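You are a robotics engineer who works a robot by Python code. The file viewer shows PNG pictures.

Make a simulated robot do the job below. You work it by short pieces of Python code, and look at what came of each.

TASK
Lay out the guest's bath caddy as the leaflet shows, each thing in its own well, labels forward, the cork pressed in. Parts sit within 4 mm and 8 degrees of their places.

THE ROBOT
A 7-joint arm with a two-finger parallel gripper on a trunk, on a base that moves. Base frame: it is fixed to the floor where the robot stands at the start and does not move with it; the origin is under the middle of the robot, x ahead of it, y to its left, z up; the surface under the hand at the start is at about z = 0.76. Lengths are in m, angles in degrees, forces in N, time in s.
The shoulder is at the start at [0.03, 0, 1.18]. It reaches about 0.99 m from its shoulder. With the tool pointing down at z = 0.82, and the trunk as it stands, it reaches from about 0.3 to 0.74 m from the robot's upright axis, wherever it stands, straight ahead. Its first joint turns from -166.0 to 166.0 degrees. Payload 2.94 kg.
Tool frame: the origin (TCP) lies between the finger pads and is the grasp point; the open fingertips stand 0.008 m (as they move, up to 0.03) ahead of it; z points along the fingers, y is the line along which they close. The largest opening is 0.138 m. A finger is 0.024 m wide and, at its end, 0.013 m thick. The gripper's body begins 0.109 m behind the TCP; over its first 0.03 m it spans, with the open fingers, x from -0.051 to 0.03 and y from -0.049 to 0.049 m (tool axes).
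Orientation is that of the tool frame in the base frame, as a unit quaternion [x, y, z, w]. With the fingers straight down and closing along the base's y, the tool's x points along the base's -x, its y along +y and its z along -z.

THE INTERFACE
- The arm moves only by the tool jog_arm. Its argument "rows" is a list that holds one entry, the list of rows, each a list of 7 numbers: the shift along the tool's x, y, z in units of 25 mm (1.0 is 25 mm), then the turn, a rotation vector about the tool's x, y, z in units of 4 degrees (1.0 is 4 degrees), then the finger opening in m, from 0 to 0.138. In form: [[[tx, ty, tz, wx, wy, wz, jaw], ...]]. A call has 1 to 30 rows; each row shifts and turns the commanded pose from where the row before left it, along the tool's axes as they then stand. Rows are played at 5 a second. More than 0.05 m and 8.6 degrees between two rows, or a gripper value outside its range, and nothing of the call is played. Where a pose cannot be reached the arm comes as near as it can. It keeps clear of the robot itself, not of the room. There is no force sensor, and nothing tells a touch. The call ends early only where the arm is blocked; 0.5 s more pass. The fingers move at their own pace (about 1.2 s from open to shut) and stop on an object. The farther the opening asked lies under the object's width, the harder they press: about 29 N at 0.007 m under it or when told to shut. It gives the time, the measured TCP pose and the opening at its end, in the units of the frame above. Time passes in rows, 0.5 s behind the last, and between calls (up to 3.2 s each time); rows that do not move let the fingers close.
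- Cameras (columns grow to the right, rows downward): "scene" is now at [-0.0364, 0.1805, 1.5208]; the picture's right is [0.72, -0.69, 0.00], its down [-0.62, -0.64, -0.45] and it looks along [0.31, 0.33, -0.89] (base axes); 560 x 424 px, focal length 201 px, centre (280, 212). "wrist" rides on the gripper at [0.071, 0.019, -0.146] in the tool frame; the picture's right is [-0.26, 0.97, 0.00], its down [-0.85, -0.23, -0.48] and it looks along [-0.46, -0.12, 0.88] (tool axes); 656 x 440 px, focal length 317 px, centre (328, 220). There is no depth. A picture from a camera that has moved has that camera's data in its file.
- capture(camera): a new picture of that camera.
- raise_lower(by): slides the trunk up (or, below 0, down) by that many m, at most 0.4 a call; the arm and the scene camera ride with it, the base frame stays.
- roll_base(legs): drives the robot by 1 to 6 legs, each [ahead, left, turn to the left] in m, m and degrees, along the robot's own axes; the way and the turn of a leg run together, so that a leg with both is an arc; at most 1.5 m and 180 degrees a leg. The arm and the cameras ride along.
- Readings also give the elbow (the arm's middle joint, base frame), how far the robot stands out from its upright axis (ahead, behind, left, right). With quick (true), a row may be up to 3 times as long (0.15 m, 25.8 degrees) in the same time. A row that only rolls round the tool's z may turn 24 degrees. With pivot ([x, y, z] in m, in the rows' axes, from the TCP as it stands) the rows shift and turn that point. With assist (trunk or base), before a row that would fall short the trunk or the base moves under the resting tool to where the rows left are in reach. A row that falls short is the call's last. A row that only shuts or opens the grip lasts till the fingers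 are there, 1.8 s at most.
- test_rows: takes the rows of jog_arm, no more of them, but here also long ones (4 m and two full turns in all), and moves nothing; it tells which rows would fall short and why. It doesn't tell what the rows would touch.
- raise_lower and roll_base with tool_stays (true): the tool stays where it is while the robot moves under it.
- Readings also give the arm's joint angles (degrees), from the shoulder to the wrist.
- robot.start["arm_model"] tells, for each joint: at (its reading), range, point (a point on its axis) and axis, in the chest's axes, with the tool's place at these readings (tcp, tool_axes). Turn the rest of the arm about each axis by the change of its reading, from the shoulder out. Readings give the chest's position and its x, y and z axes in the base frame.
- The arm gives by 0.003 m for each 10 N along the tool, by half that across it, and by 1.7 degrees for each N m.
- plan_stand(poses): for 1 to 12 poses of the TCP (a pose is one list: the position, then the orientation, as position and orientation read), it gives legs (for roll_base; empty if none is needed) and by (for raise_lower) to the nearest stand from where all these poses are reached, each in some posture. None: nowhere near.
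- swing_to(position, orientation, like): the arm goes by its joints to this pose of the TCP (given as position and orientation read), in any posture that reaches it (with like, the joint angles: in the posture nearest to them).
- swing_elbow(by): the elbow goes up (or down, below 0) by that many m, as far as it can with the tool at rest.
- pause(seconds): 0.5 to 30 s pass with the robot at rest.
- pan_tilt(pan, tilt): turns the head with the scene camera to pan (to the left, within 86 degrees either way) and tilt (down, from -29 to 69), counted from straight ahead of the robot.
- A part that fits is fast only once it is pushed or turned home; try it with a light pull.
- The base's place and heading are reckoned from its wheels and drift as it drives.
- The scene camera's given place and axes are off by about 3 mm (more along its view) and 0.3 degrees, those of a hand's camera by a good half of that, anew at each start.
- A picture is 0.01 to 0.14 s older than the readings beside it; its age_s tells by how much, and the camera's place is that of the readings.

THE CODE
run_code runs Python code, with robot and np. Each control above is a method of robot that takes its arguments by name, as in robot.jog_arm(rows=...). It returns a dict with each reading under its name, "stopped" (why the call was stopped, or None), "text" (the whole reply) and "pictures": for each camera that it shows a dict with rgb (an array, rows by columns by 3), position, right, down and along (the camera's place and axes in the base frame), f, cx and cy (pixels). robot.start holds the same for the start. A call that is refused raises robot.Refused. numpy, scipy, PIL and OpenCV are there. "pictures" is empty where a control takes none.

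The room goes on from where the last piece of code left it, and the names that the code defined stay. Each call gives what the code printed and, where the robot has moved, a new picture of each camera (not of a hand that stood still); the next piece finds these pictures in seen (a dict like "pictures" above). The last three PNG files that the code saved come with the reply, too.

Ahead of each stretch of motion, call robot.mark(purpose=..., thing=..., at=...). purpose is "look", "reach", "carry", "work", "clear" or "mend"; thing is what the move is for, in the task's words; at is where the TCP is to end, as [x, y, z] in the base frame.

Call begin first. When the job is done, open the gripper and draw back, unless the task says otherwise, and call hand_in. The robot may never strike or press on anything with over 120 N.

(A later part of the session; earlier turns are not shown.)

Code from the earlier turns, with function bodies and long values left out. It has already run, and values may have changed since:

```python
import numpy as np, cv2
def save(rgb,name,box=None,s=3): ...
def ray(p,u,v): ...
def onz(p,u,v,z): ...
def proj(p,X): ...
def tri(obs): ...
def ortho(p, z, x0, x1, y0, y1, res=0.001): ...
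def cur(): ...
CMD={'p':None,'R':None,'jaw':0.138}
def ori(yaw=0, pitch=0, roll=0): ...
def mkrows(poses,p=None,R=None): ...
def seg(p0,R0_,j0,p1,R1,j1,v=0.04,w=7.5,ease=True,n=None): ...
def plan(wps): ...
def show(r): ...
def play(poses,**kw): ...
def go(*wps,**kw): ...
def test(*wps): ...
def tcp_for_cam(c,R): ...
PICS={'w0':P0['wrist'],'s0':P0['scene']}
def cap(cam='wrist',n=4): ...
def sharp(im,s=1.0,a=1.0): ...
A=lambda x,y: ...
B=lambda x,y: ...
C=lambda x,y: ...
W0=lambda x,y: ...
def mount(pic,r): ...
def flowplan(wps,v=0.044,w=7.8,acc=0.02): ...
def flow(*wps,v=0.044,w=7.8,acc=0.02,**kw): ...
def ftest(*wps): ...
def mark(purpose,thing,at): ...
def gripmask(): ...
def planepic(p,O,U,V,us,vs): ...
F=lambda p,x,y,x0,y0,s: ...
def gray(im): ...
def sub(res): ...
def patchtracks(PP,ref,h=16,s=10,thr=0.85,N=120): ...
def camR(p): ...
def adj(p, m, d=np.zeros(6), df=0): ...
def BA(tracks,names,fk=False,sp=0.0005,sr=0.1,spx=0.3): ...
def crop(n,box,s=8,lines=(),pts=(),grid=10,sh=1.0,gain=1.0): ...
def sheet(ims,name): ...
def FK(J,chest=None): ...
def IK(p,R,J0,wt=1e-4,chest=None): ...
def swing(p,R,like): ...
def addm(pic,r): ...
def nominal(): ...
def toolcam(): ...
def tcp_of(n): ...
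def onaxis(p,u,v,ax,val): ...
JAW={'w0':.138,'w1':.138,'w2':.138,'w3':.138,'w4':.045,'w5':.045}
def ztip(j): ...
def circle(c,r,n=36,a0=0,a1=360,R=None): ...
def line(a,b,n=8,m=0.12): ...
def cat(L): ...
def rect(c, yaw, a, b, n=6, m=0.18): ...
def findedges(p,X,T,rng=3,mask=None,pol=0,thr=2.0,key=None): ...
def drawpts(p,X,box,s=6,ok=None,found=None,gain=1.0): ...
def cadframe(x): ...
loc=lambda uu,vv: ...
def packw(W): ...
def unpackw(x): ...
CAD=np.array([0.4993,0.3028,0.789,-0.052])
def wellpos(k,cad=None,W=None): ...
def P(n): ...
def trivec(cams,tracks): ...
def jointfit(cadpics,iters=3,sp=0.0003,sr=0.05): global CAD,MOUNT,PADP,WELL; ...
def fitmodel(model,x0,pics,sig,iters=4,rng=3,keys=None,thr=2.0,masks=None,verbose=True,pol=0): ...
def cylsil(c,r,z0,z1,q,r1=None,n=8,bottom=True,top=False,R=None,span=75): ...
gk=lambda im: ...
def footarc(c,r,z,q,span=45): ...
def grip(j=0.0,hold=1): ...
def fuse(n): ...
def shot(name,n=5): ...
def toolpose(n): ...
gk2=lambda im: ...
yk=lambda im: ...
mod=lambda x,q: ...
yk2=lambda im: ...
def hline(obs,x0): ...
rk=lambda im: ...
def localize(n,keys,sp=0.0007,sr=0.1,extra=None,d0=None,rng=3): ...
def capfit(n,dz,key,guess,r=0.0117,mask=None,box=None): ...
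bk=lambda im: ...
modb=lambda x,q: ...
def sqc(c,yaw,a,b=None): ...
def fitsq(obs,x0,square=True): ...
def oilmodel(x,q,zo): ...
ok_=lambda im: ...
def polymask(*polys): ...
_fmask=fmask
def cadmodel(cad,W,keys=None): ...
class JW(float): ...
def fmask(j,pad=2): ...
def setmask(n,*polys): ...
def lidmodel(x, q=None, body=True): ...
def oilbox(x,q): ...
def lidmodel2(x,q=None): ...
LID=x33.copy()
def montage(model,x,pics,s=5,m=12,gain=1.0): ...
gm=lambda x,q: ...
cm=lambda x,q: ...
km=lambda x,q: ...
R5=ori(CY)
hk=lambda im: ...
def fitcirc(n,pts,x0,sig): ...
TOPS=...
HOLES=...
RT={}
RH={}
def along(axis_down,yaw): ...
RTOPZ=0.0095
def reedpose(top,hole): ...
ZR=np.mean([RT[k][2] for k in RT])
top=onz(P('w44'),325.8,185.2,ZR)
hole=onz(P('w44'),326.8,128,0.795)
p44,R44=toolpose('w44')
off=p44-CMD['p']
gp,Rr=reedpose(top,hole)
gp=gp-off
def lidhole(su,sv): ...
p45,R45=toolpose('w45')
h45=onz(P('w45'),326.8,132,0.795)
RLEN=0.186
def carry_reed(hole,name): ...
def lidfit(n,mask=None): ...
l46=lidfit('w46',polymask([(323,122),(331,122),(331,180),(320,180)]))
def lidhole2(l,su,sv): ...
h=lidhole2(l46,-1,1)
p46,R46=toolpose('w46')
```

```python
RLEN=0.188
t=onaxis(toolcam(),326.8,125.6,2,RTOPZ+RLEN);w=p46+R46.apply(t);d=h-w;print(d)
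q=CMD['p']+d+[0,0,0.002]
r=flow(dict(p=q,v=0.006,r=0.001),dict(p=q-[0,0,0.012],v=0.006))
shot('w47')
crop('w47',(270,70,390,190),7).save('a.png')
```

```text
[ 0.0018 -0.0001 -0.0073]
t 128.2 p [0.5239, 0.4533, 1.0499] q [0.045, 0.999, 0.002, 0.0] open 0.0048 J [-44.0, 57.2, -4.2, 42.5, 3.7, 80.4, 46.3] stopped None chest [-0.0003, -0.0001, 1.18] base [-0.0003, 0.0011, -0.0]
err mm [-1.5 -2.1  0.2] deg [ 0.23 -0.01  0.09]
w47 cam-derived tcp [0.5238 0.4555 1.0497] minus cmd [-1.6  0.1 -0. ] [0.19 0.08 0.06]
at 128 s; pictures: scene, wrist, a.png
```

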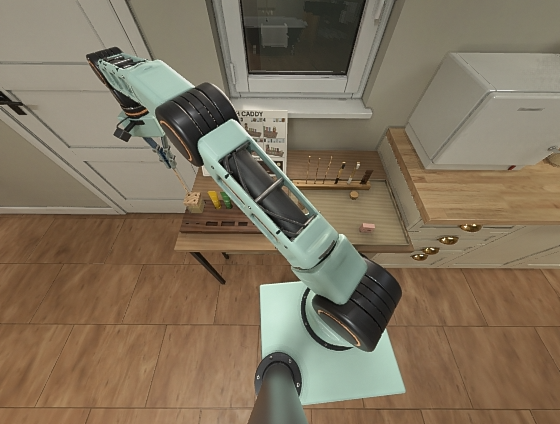

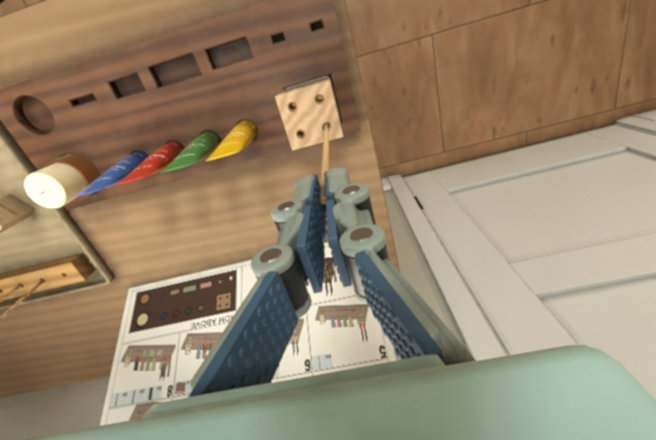

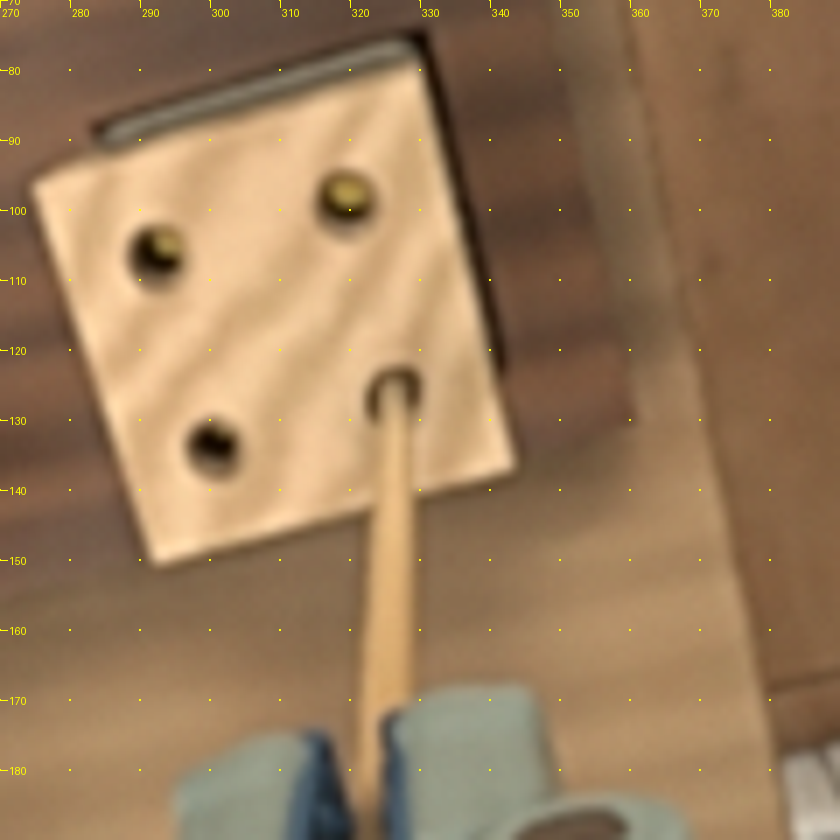

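```python
r=flow(dict(p=CMD['p']-[0.0004,0,0.068],v=0.02))
ez=r['position'][2]-CMD['p'][2];print('z err',ez)
shot('w48')
def findtop(n,X,rad=8):
    uv=proj(P(n),X);g=cv2.GaussianBlur(PICS[n]['rgb'].astype(np.float32).sum(2),(0,0),1.5)
    u0,v0=int(uv[0]),int(uv[1]);w=g[v0-rad:v0+rad+1,u0-rad:u0+rad+1]
    j,i=np.unravel_index(w.argmax(),w.shape);j+=v0-rad;i+=u0-rad
    w=g[j-5:j+6,i-5:i+6];w=np.clip(w-(w.max()*0.55+np.median(w)*0.45),0,None);jj,ii=np.mgrid[j-5:j+6,i-5:i+6]
    return (ii*w).sum()/w.sum()+0.5,(jj*w).sum()/w.sum()+0.5
def to_reed(k,name):
    gp,Rr=reedpose(RT[k]+[0.0012,-0.0003,0],RH[k]+[0.0007,0,0]);pre=gp-Rr.apply([0,0,0.03])
    up=CMD['p']+[0,0,0.045]
    wp=[dict(p=up,r=0.012,v=0.03),dict(p=[0.55,0.25,1.045],r=0.08,j=0.024),dict(p=pre+[0,0,0.03],R=Rr,r=0.025),dict(p=pre)]
    rt=ftest(*wp)
    if 'every row is in reach' in rt['text']:
        mark('clear','reed',up)
        grip(0.013,2)
        shot(name+'r',3)
        ps=flowplan(wp)
        mark('reach','reed',gp)
        play(ps);shot(name)
        uv=findtop(name,RT[k]);top=onz(P(name),*uv,ZR);print('top px',uv,top,'shift',top-RT[k])
        sheet([crop(name+'r',(250,70,400,260),4),crop(name,(230,90,400,240),5,lines=[[RT[k],RH[k]]],pts=[top])],'a.png')
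        return top
if ez<0.003: top=to_reed(2,'w49')
```

```text
t 129.4 p [0.5246, 0.4552, 0.9819] q [0.045, 0.999, 0.002, -0.001] open 0.0048 J [-44.1, 59.9, -4.0, 48.5, 3.8, 71.6, 46.1] stopped None chest [-0.0003, -0.0001, 1.18] base [-0.0003, 0.0011, -0.0]
err mm [-0.4 -0.2  0.2] deg [0.23 0.1  0.09]
z err 0.00017258127708408288
w48 cam-derived tcp [0.5254 0.4558 0.9816] minus cmd [ 0.4  0.3 -0.2] [ 0.3   0.01 -0.02]
16 rows: every row is in reach
t 130.2 p [0.5246, 0.4552, 0.9823] q [0.045, 0.999, 0.002, 0.0] open 0.0128 J [-44.1, 59.8, -4.0, 48.6, 3.8, 71.6, 46.1] stopped None chest [-0.0003, -0.0001, 1.18] base [-0.0003, 0.0011, -0.0]
err mm [-0.4 -0.2  0.6] deg [ 0.23 -0.01  0.09]
w49r cam-derived tcp [0.5253 0.4558 0.9821] minus cmd [0.4 0.4 0.4] [ 0.31 -0.02 -0.01]
t 134.1 p [0.6132, -0.0499, 0.9938] q [0.045, 0.999, -0.011, -0.022] open 0.0243 J [-1.5, 45.0, -9.5, 75.6, 5.8, 62.4, -3.2] stopped None chest [-0.0003, -0.0001, 1.1798] base [-0.0003, 0.0011, -0.0]
err mm [ 0.6  0.9 -0.7] deg [ 0.25 -0.1   0.08]
w49 cam-derived tcp [ 0.612  -0.051   0.9943] minus cmd [-0.6 -0.1 -0.2] [ 0.05 -0.11  0.16]
top px (np.float64(325.77799584223186), np.float64(180.41861945503172)) [ 0.6099 -0.0513  0.9561] shift [0.0004 0.0002 0.001 ]
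at 134 s; pictures: scene, wrist, a.png
```

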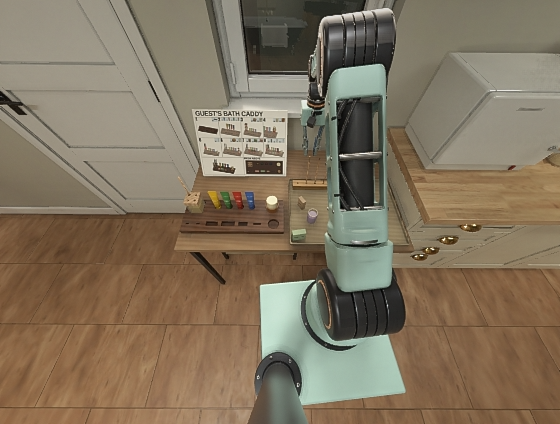

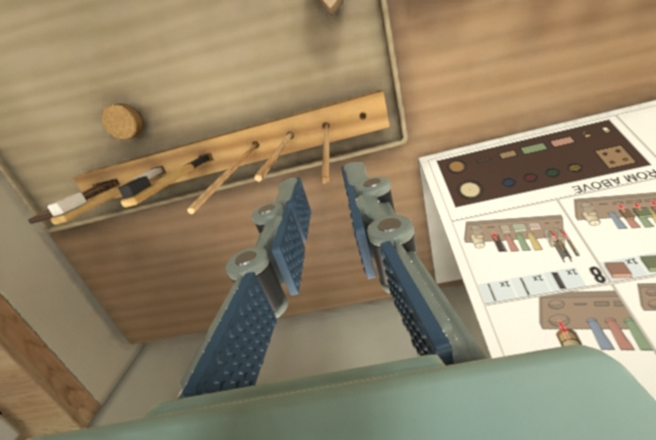

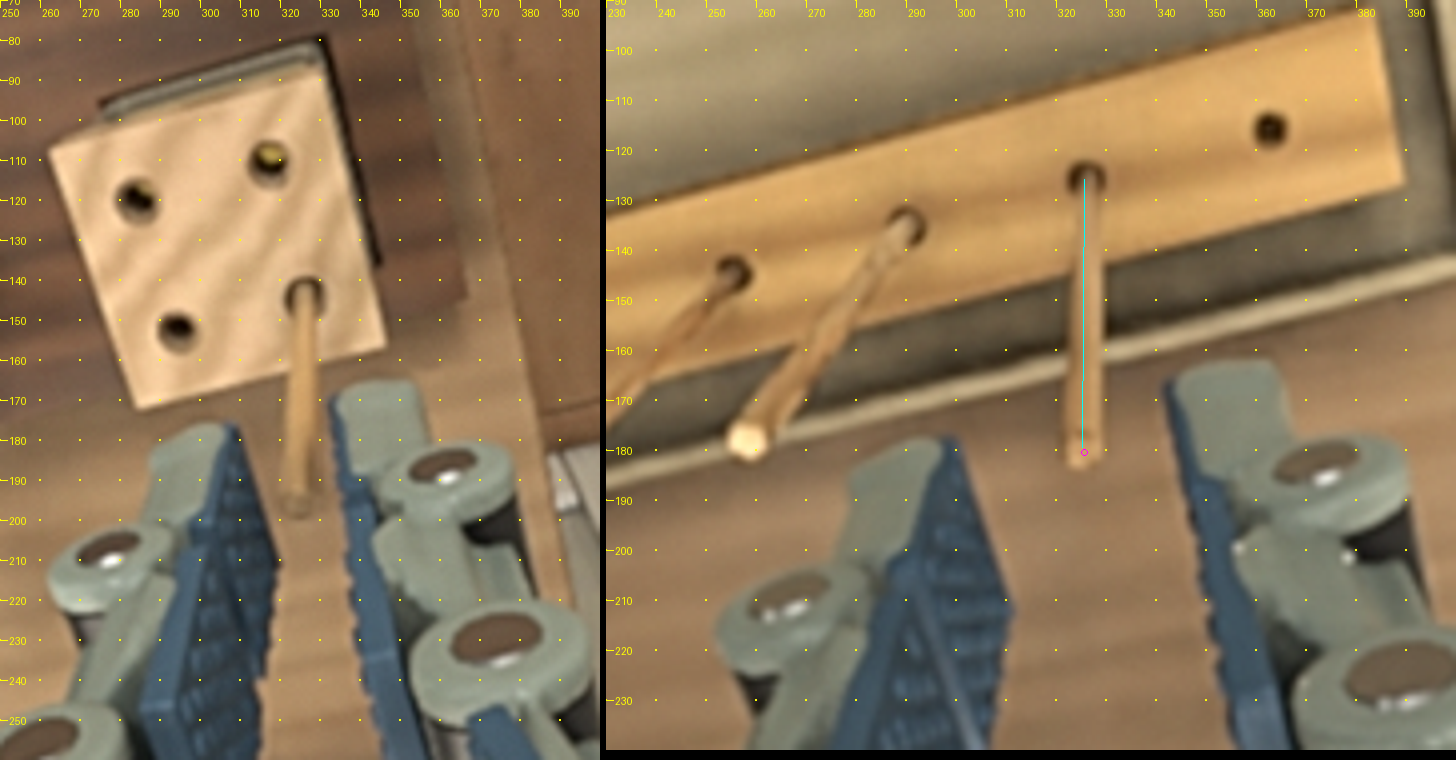

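```python
def pick_reed(k,top,n,name):
    p_,R_=toolpose(n);off=p_-CMD['p']
    gp,Rr=reedpose(top,RH[k]+[0.0004,0,0]);gp=gp-off
    flow(dict(p=gp,R=Rr,j=0.017,v=0.02))
    r=grip(0.0);shot(name,3);return 0.003<r['opening']<0.006
def carry_reed(hole,name):
    g=CMD['p'].copy();Rg_=CMD['R']
    hov=hole+[0.001,0.0003,0.009+RLEN+RTOPZ]
    wp=[dict(p=g-Rg_.apply([0,0,0.04]),v=0.025,r=0.008),dict(p=[g[0]-0.005,g[1]+0.04,1.11],R=R5,r=0.06),dict(p=[hov[0]-0.008,hov[1]-0.08,1.11],r=0.04),dict(p=[hov[0],hov[1],1.105],r=0.02,v=0.025),dict(p=hov,v=0.02)]
    rt=ftest(*wp)
    if 'every row is in reach' in rt['text']:
        mark('carry','reed',hov-[0,0,0.092])
        flow(*wp);shot(name)
if pick_reed(2,top,'w49','w50'):
    carry_reed(lidhole(1,1),'w51')
    sheet([crop('w51',(290,85,400,200),8,lines=[[lidhole(-1,1),lidhole(-1,1)+[0,0,0.1025]]]),crop('w51',(312,112,342,150),20,grid=5,sh=1.5)],'a.png')
```

```text
t 135.0 p [0.6104, -0.0522, 0.9652] q [0.044, 0.999, -0.012, -0.022] open 0.0169 J [-1.3, 46.8, -9.2, 77.2, 6.0, 58.9, -3.3] stopped None chest [-0.0003, -0.0001, 1.1798] base [-0.0003, 0.0011, -0.0]
err mm [ 0.  -0.9 -0.7] deg [0.3  0.1  0.19]
t 135.8 p [0.6105, -0.0521, 0.9651] q [0.044, 0.999, -0.012, -0.022] open 0.0047 J [-1.3, 46.9, -9.2, 77.2, 6.0, 58.9, -3.3] stopped None chest [-0.0003, -0.0001, 1.1798] base [-0.0003, 0.0011, -0.0]
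err mm [ 0.1 -0.8 -0.8] deg [0.3  0.1  0.19]
w50 cam-derived tcp [ 0.6113 -0.051   0.9648] minus cmd [ 0.9  0.3 -1.1] [0.21 0.12 0.2 ]
19 rows: every row is in reach
t 140.0 p [0.5216, 0.4275, 1.0684] q [0.044, 0.999, 0.002, -0.003] open 0.0047 J [-41.9, 51.1, -2.3, 50.8, 2.1, 78.1, 45.0] stopped None chest [-0.0003, -0.0001, 1.1798] base [-0.0003, 0.0011, -0.0]
err mm [-0.4 -0.4  0.4] deg [0.24 0.33 0.2 ]
w51 cam-derived tcp [0.5203 0.4261 1.0692] minus cmd [-1.8 -1.9  1.2] [0.16 0.15 0.21]
at 140 s; pictures: scene, wrist, a.png
```

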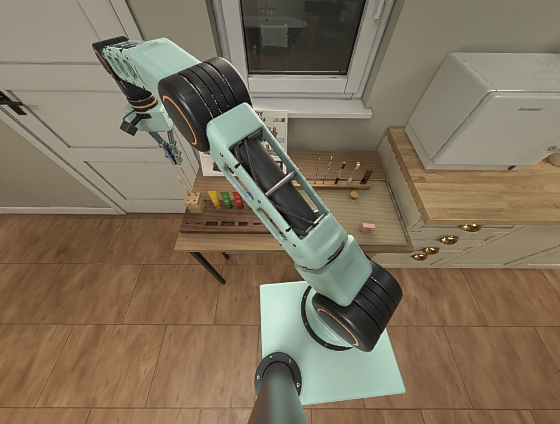

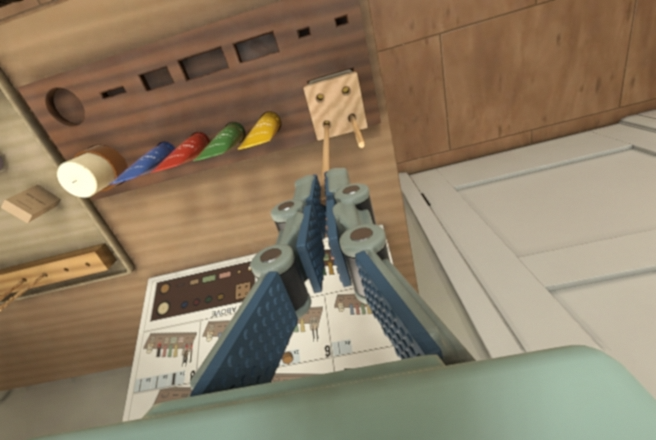

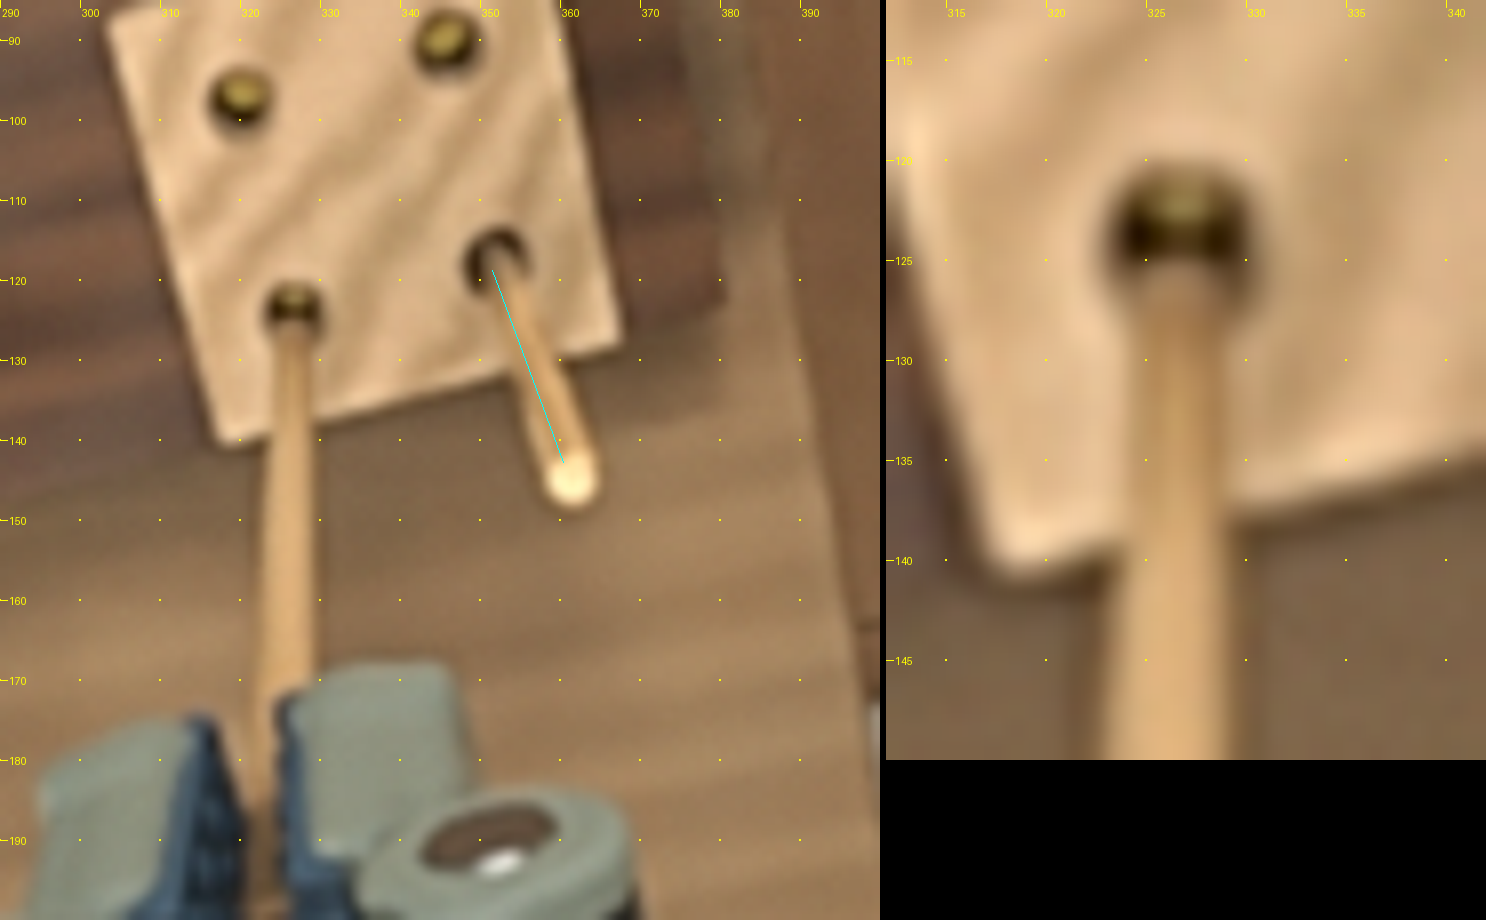

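```python
def insert_reed(n,tip_px,su,sv,mask,name,zt=0.779):
    l=lidfit(n,mask);h=lidhole2(l,su,sv);p_,R_=toolpose(n)
    t=onaxis(toolcam(),*tip_px,2,RTOPZ+RLEN);w=p_+R_.apply(t);d=h-w;print('hole px',proj(P(n),h),'tip in tool',t,'hole-tip',np.round(d*1e3,1))
    q=CMD['p']+d+[0,0,0.002]
    r=flow(dict(p=q,v=0.006,r=0.001),dict(p=q-[0,0,0.010],v=0.006))
    ez=r['position'][2]-CMD['p'][2];pic=shot(name,2);ez=(ez+tcp_of(name)[0][2]-CMD['p'][2])/2
    if ez>0.0025: print('NOT IN',ez);return False
    r=flow(dict(p=CMD['p']-[t[0]*0.4,-t[1]*0.4,LID[2]-0.008-zt],v=0.02))
    ez=r['position'][2]-CMD['p'][2];print('z err',ez);return ez<0.004
print('reed 1 top',onz(P('w51'),361.5,145,0.964)-lidhole(-1,1))
mk=polymask([(323,124),(330,124),(331,180),(320,180)],[(348,116),(355,114),(367,146),(357,150)])
if insert_reed('w51',(326.6,127.0),1,1,mk,'w52'):
    top=to_reed(3,'w53')
```

```text
reed 1 top [0.002  0.0002 0.1025]
fit [ 0.5071  0.4438 -5.634 ] sd [0.0001 0.0001 0.3064] n [72] med px 0.4
hole px [326.8274 124.2603] tip in tool [ 0.0001 -0.      0.1975] hole-tip [-0.8  0.6 -9.5]
t 141.1 p [0.5207, 0.4277, 1.0508] q [0.044, 0.999, 0.002, -0.002] open 0.0047 J [-42.0, 51.5, -2.3, 53.0, 2.1, 75.5, 45.1] stopped None chest [-0.0004, -0.0001, 1.1798] base [-0.0003, 0.0011, -0.0]
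err mm [-0.5 -0.8  0.2] deg [0.24 0.22 0.2 ]
w52 cam-derived tcp [0.5198 0.4282 1.0496] minus cmd [-1.4 -0.3 -1. ] [0.19 0.18 0.27]
t 142.4 p [0.5206, 0.428, 0.9791] q [0.044, 0.999, 0.003, -0.002] open 0.0047 J [-42.0, 55.3, -2.1, 57.7, 2.1, 66.9, 44.9] stopped None chest [-0.0009, -0.0005, 1.1788] base [-0.0003, 0.0011, -0.0]
err mm [-0.6 -0.5  3.1] deg [0.35 0.21 0.2 ]
z err 0.0030736693086224065
17 rows: every row is in reach
t 143.6 p [0.5214, 0.4271, 0.9764] q [0.044, 0.999, 0.003, -0.002] open 0.0129 J [-42.0, 55.4, -2.1, 58.1, 2.2, 66.4, 44.9] stopped None chest [0.0003, -0.0001, 1.1793] base [-0.0003, 0.0011, -0.0]
err mm [ 0.2 -1.4  0.4] deg [0.35 0.21 0.2 ]
w53r cam-derived tcp [0.5206 0.4277 0.9761] minus cmd [-0.6 -0.8  0.1] [0.25 0.01 0.26]
t 147.6 p [0.5964, -0.0897, 0.9968] q [0.045, 0.999, -0.015, 0.01] open 0.024 J [2.8, 40.1, -8.3, 83.9, 4.6, 55.1, -6.5] stopped None chest [0.0003, -0.0, 1.1791] base [-0.0003, 0.0011, -0.0]
err mm [ 1.8 -0.8  0.3] deg [0.17 0.26 0.08]
w53 cam-derived tcp [ 0.5954 -0.0895  0.9962] minus cmd [ 0.9 -0.6 -0.2] [0.19 0.26 0.08]
top px (np.float64(326.9170158622625), np.float64(178.67753732355612)) [ 0.5951 -0.0897  0.9561] shift [ 0.0008  0.0003 -0.0009]
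at 148 s; pictures: scene, wrist, a.png
```

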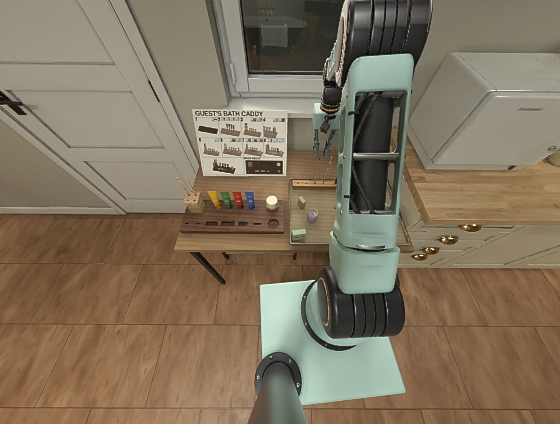

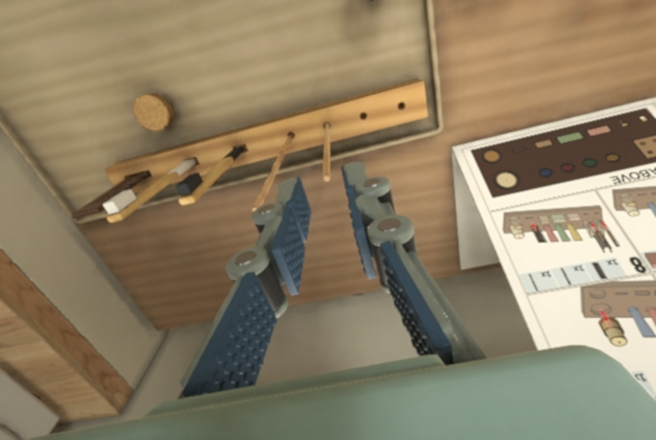

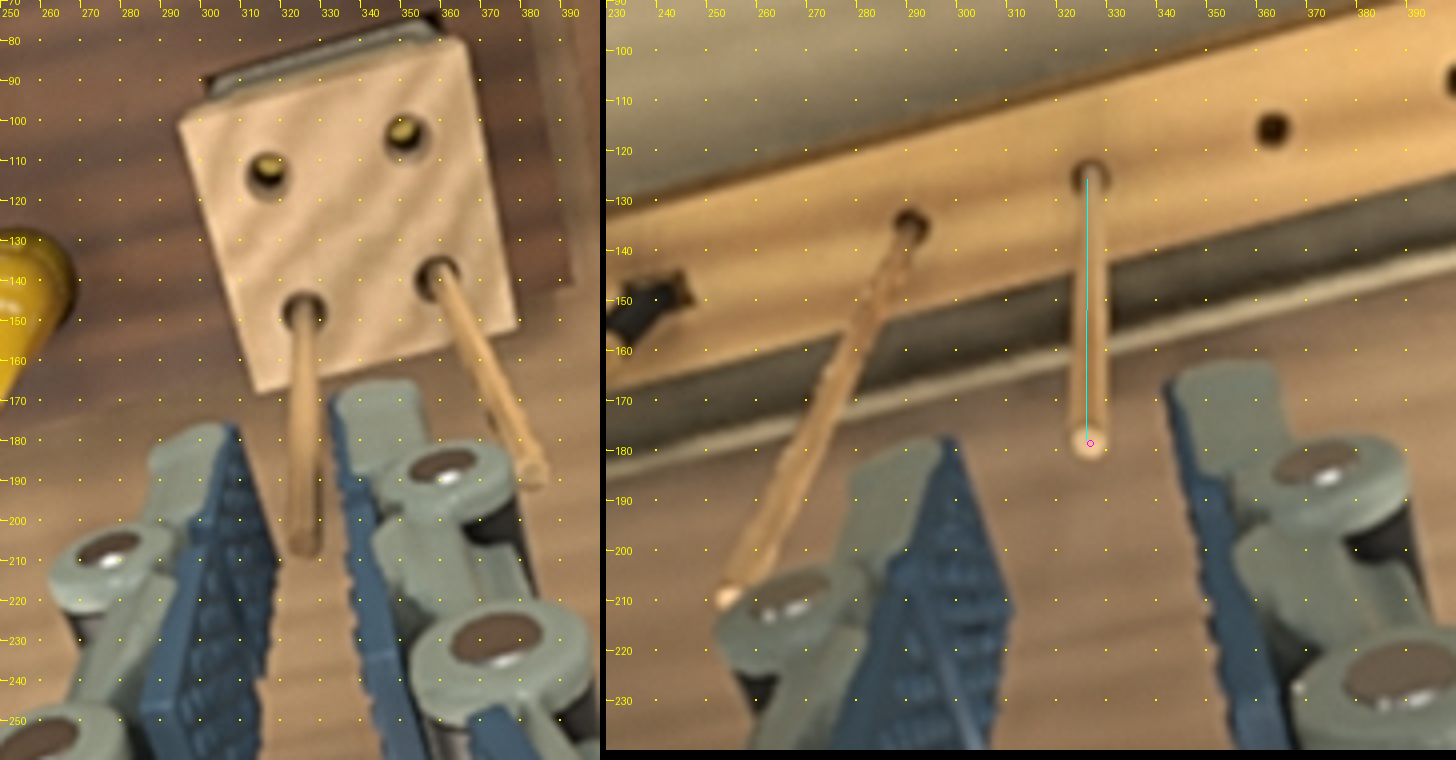

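```python
if pick_reed(3,top,'w53','w54'):
    carry_reed(lidhole(-1,-1),'w55')
    sheet([crop('w55',(270,100,380,215),8),crop('w55',(312,112,342,150),20,grid=5,sh=1.5)],'a.png')
```

```text
t 148.6 p [0.5967, -0.0911, 0.965] q [0.045, 0.999, -0.015, 0.01] open 0.0168 J [3.1, 42.6, -7.9, 85.1, 4.9, 51.4, -6.8] stopped None chest [0.0003, -0.0001, 1.1791] base [-0.0003, 0.0011, -0.0]
err mm [ 2.6 -2.2 -0.6] deg [0.39 0.28 0.09]
t 149.4 p [0.5967, -0.0906, 0.9649] q [0.045, 0.999, -0.017, 0.013] open 0.0048 J [2.8, 42.4, -8.1, 85.5, 4.7, 50.9, -6.5] stopped None chest [0.0003, -0.0, 1.1791] base [-0.0003, 0.0011, -0.0]
err mm [ 2.6 -1.7 -0.7] deg [ 0.14 -0.05  0.09]
w54 cam-derived tcp [ 0.5964 -0.0909  0.9648] minus cmd [ 2.3 -2.  -0.7] [0.11 0.01 0.08]
21 rows: every row is in reach
t 154.1 p [0.4967, 0.4564, 1.0677] q [0.045, 0.999, 0.002, 0.0] open 0.0048 J [-44.1, 51.5, 0.6, 50.1, -0.3, 78.3, 49.7] stopped None chest [0.0002, -0.0002, 1.1791] base [-0.0003, 0.0011, -0.0]
err mm [-0.  -2.  -0.3] deg [ 0.23 -0.01  0.09]
w55 cam-derived tcp [0.4963 0.4585 1.0679] minus cmd [-0.4  0.2 -0.1] [0.33 0.05 0.05]
at 154 s; pictures: scene, wrist, a.png
```

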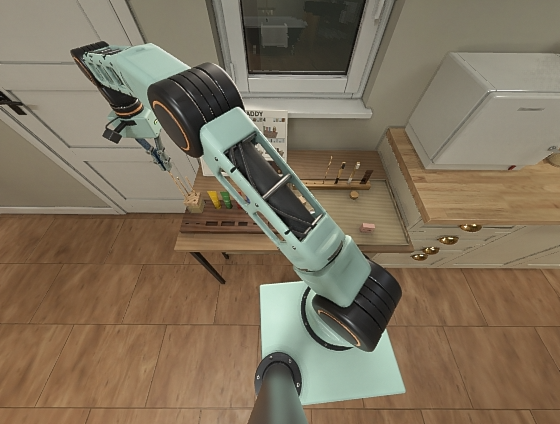

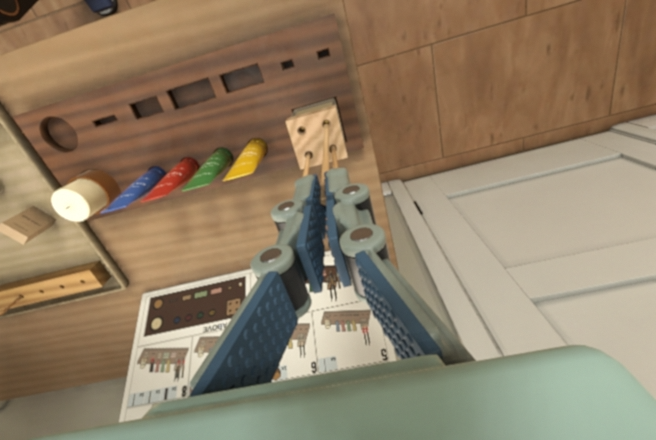

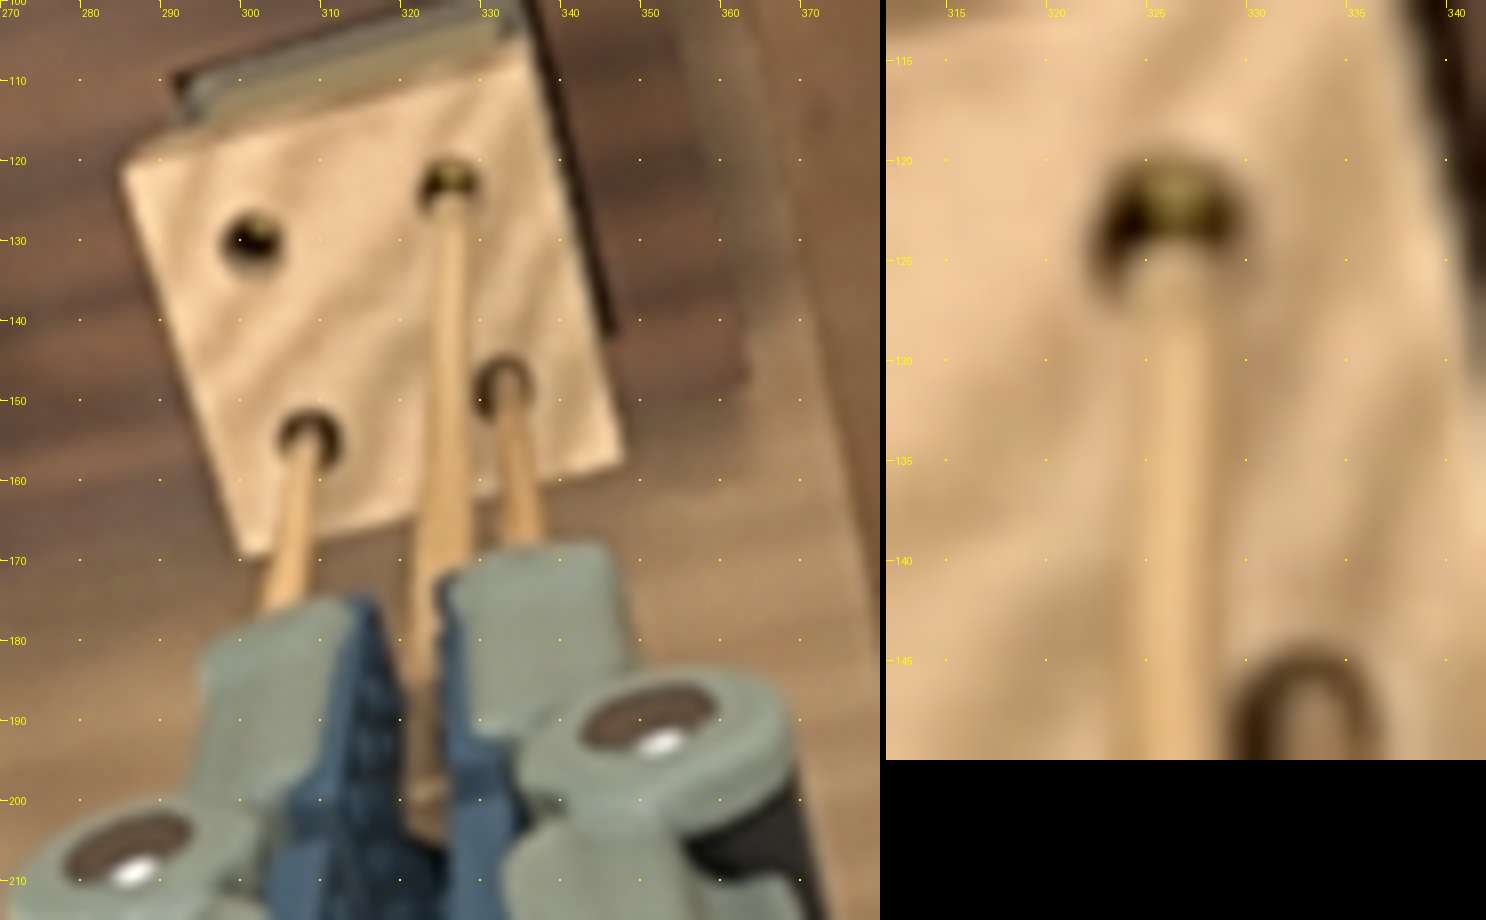

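```python
mk=polymask([(323,123),(330,123),(331,180),(320,180)],[(329,147),(337,147),(341,175),(331,175)],[(304,154),(312,154),(310,180),(300,180)])
if insert_reed('w55',(326.3,126.0),-1,-1,mk,'w56',zt=0.7825):
    top=to_reed(4,'w57')
```

```text
fit [ 0.5078  0.4438 -5.5154] sd [0.0001 0.0001 0.3088] n [57] med px 0.34
hole px [326.3936 124.1075] tip in tool [ 0.0012 -0.0001  0.1975] hole-tip [-0.2  0.2 -8.9]
t 155.0 p [0.4965, 0.4581, 1.0525] q [0.045, 0.999, 0.002, -0.001] open 0.0048 J [-44.1, 52.0, 0.6, 51.8, -0.3, 76.1, 49.7] stopped None chest [0.0003, -0.0001, 1.1791] base [-0.0003, 0.0011, -0.0]
err mm [-0.1 -0.5  1.3] deg [0.23 0.1  0.09]
w56 cam-derived tcp [0.4969 0.4566 1.0508] minus cmd [ 0.3 -2.  -0.3] [0.2  0.05 0.05]
t 156.3 p [0.4964, 0.4565, 0.9798] q [0.045, 0.999, 0.002, 0.0] open 0.0048 J [-44.2, 55.6, 0.5, 56.9, -0.3, 67.4, 49.8] stopped None chest [0.0002, -0.0001, 1.1791] base [-0.0003, 0.0011, -0.0]
err mm [ 0.3 -2.  -0.3] deg [ 0.23 -0.01  0.09]
z err -0.0003417228211912704
19 rows: every row is in reach
t 157.1 p [0.4965, 0.4564, 0.9795] q [0.045, 0.999, 0.002, 0.0] open 0.013 J [-44.1, 55.6, 0.5, 56.9, -0.3, 67.3, 49.7] stopped None chest [0.0003, -0.0001, 1.1791] base [-0.0003, 0.0011, -0.0]
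err mm [ 0.4 -2.1 -0.6] deg [ 0.23 -0.01  0.09]
w57r cam-derived tcp [0.4949 0.4578 0.9805] minus cmd [-1.2 -0.8  0.3] [ 0.22  0.03 -0.01]
t 161.3 p [0.6049, -0.1445, 0.9952] q [0.043, 0.999, 0.02, -0.017] open 0.0241 J [13.0, 45.5, -3.1, 73.8, 4.5, 63.2, -12.4] stopped None chest [0.0004, -0.0001, 1.1791] base [-0.0003, 0.0011, -0.0]
err mm [ 3.1 -1.2 -0.8] deg [0.25 0.14 0.31]
w57 cam-derived tcp [ 0.6039 -0.1432  0.9949] minus cmd [ 2.   0.1 -1.2] [0.22 0.05 0.24]
top px (np.float64(326.0927262952304), np.float64(176.5634447684582)) [ 0.5993 -0.141   0.9561] shift [-0.0001  0.0005 -0.0005]
at 161 s; pictures: scene, wrist, a.png
```

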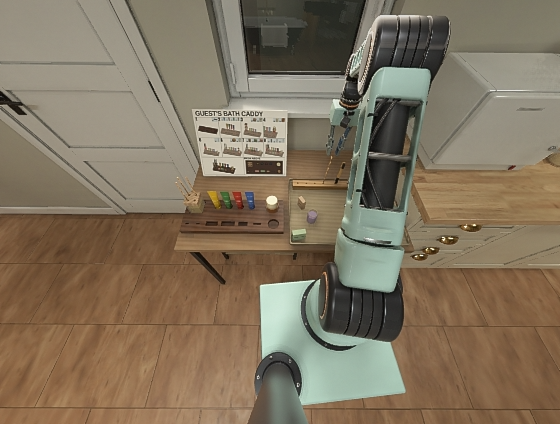

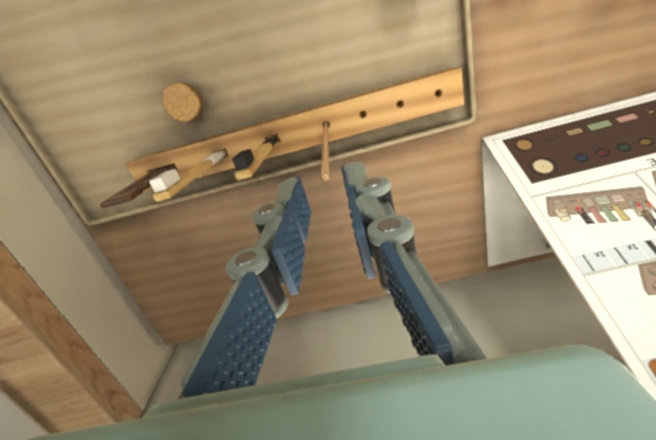

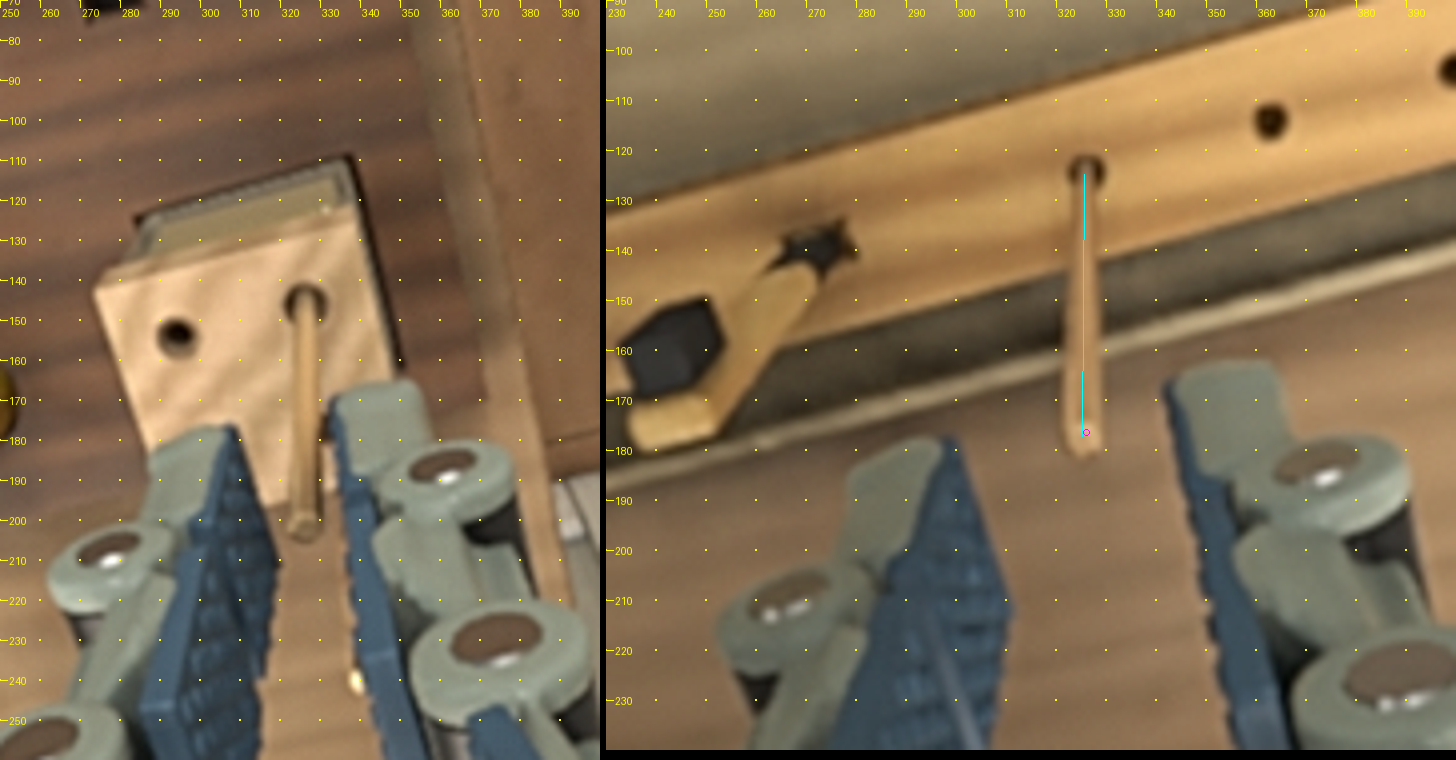

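```python
top=onz(P('w57'),325.5,177.5,ZR)
if pick_reed(4,top,'w57','w58'):
    carry_reed(lidhole(1,-1),'w59')
    sheet([crop('w59',(290,95,400,210),8),crop('w59',(312,112,342,150),20,grid=5,sh=1.5)],'a.png')
```

```text
t 162.4 p [0.602, -0.1415, 0.9646] q [0.043, 0.999, 0.02, -0.017] open 0.0166 J [13.1, 47.2, -3.0, 75.9, 4.7, 59.4, -12.6] stopped None chest [0.0003, -0.0001, 1.1791] base [-0.0003, 0.0011, -0.0]
err mm [ 3.5  0.1 -1.6] deg [0.35 0.34 0.32]
t 163.1 p [0.602, -0.1415, 0.9645] q [0.043, 0.999, 0.02, -0.017] open 0.0048 J [13.0, 47.2, -3.0, 75.9, 4.7, 59.4, -12.6] stopped None chest [0.0003, -0.0001, 1.1791] base [-0.0003, 0.0011, -0.0]
err mm [ 3.5  0.1 -1.7] deg [0.35 0.34 0.32]
w58 cam-derived tcp [ 0.6006 -0.1425  0.9664] minus cmd [ 2.  -0.9  0.2] [0.33 0.3  0.28]
21 rows: every row is in reach
t 167.8 p [0.4941, 0.4284, 1.0672] q [0.043, 0.999, 0.002, -0.001] open 0.0048 J [-40.3, 46.8, 4.5, 58.9, -3.2, 74.4, 49.3] stopped None chest [0.0003, -0.0001, 1.1791] base [-0.0003, 0.0011, -0.0]
err mm [-0.1 -2.1 -0.8] deg [0.23 0.1  0.32]
w59 cam-derived tcp [0.4941 0.4274 1.0677] minus cmd [-0.  -3.1 -0.4] [0.14 0.15 0.28]
at 168 s; pictures: scene, wrist, a.png
```

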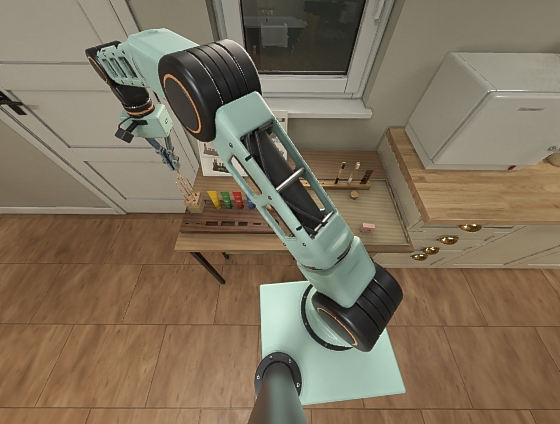

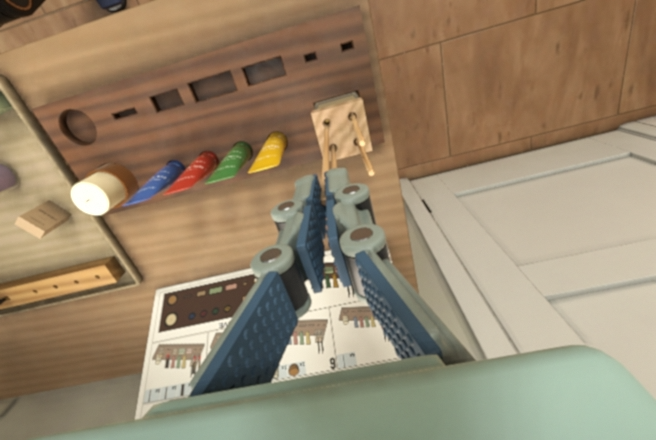

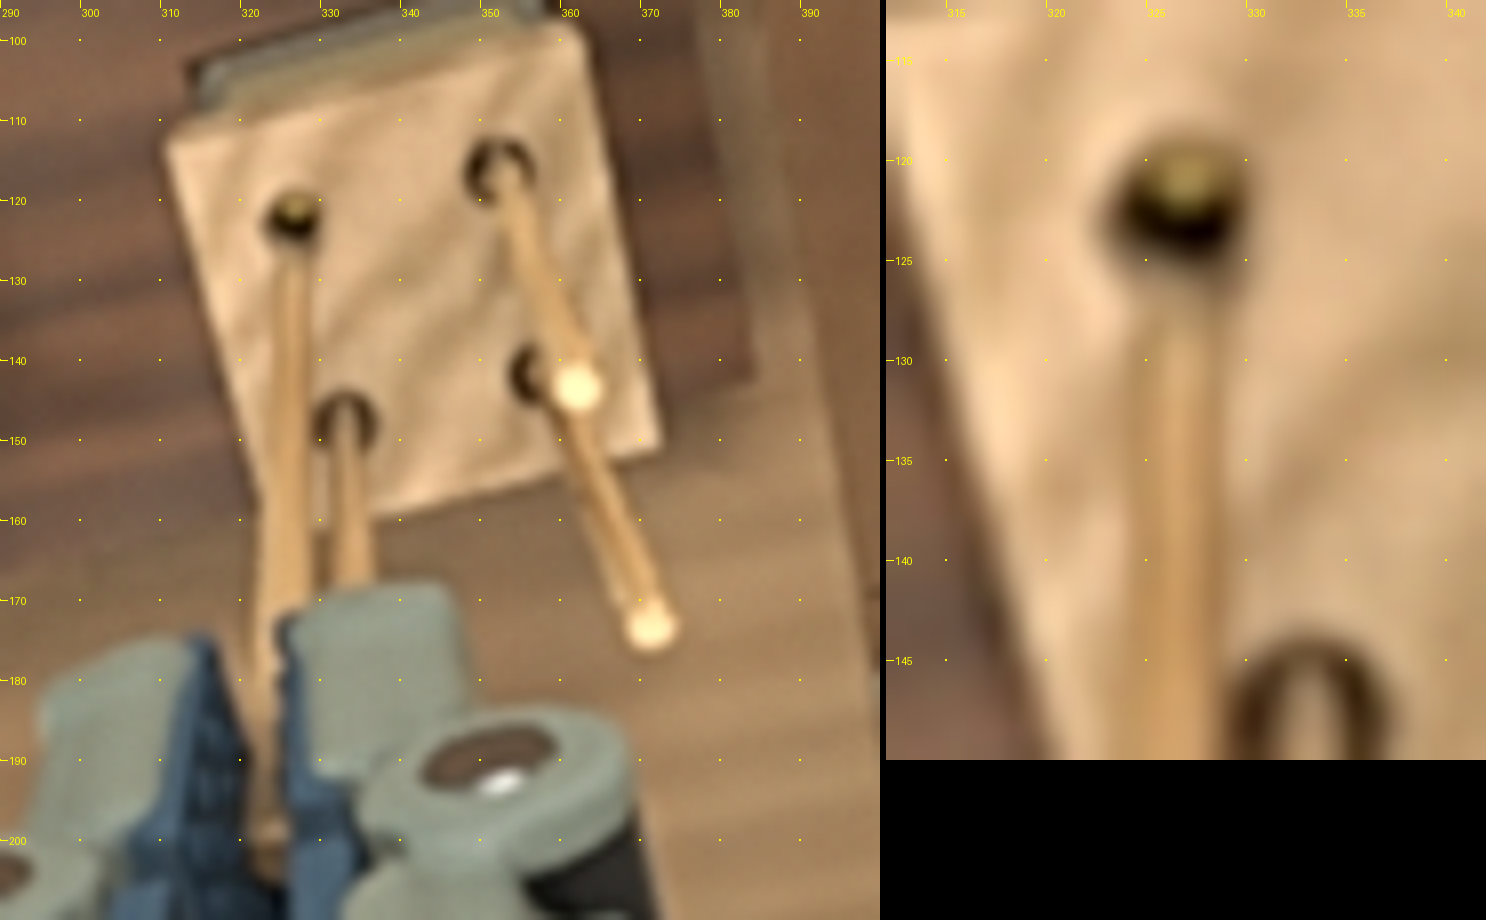

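```python
mk=polymask([(323,125),(330,125),(331,180),(320,180)],[(329,147),(337,147),(338,175),(330,175)],[(349,115),(356,113),(377,175),(366,178),(354,145)])
okk=insert_reed('w59',(326.6,127.7),1,-1,mk,'w60',zt=0.7825)
shot('w61')
sheet([crop('w34',(420,0,575,115),6),crop('w41',(25,105,150,200),6)],'a.png')
sheet([crop('w61',(270,90,400,230),5),crop('w35',(440,0,610,110),6)],'b.png')
```

```text
fit [ 0.507   0.4432 -5.5492] sd [0.0001 0.0001 0.3312] n [48] med px 0.25
hole px [326.9584 123.2263] tip in tool [-0.0006 -0.0002  0.1975] hole-tip [-2.6  1.4 -8.6]
t 168.8 p [0.4919, 0.4303, 1.052] q [0.043, 0.999, 0.002, -0.001] open 0.0048 J [-40.6, 47.2, 4.5, 60.7, -3.3, 72.2, 49.6] stopped None chest [0.0003, -0.0001, 1.1791] base [-0.0003, 0.0011, -0.0]
err mm [ 0.4 -1.6  0.6] deg [0.23 0.1  0.32]
w60 cam-derived tcp [0.4918 0.4298 1.0533] minus cmd [ 0.3 -2.1  1.9] [0.1  0.11 0.25]
t 170.2 p [0.4925, 0.4303, 0.9803] q [0.043, 0.999, 0.002, -0.001] open 0.0048 J [-40.7, 51.4, 4.2, 65.0, -3.4, 63.6, 49.8] stopped None chest [0.0003, -0.0001, 1.1791] base [-0.0003, 0.0011, -0.0]
err mm [ 0.7 -1.5 -0.1] deg [0.23 0.1  0.32]
z err -6.484381649696225e-05
w61 cam-derived tcp [0.491  0.4306 0.9814] minus cmd [-0.8 -1.2  1. ] [0.18 0.1  0.25]
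at 170 s; pictures: scene, wrist, a.png, b.png
```

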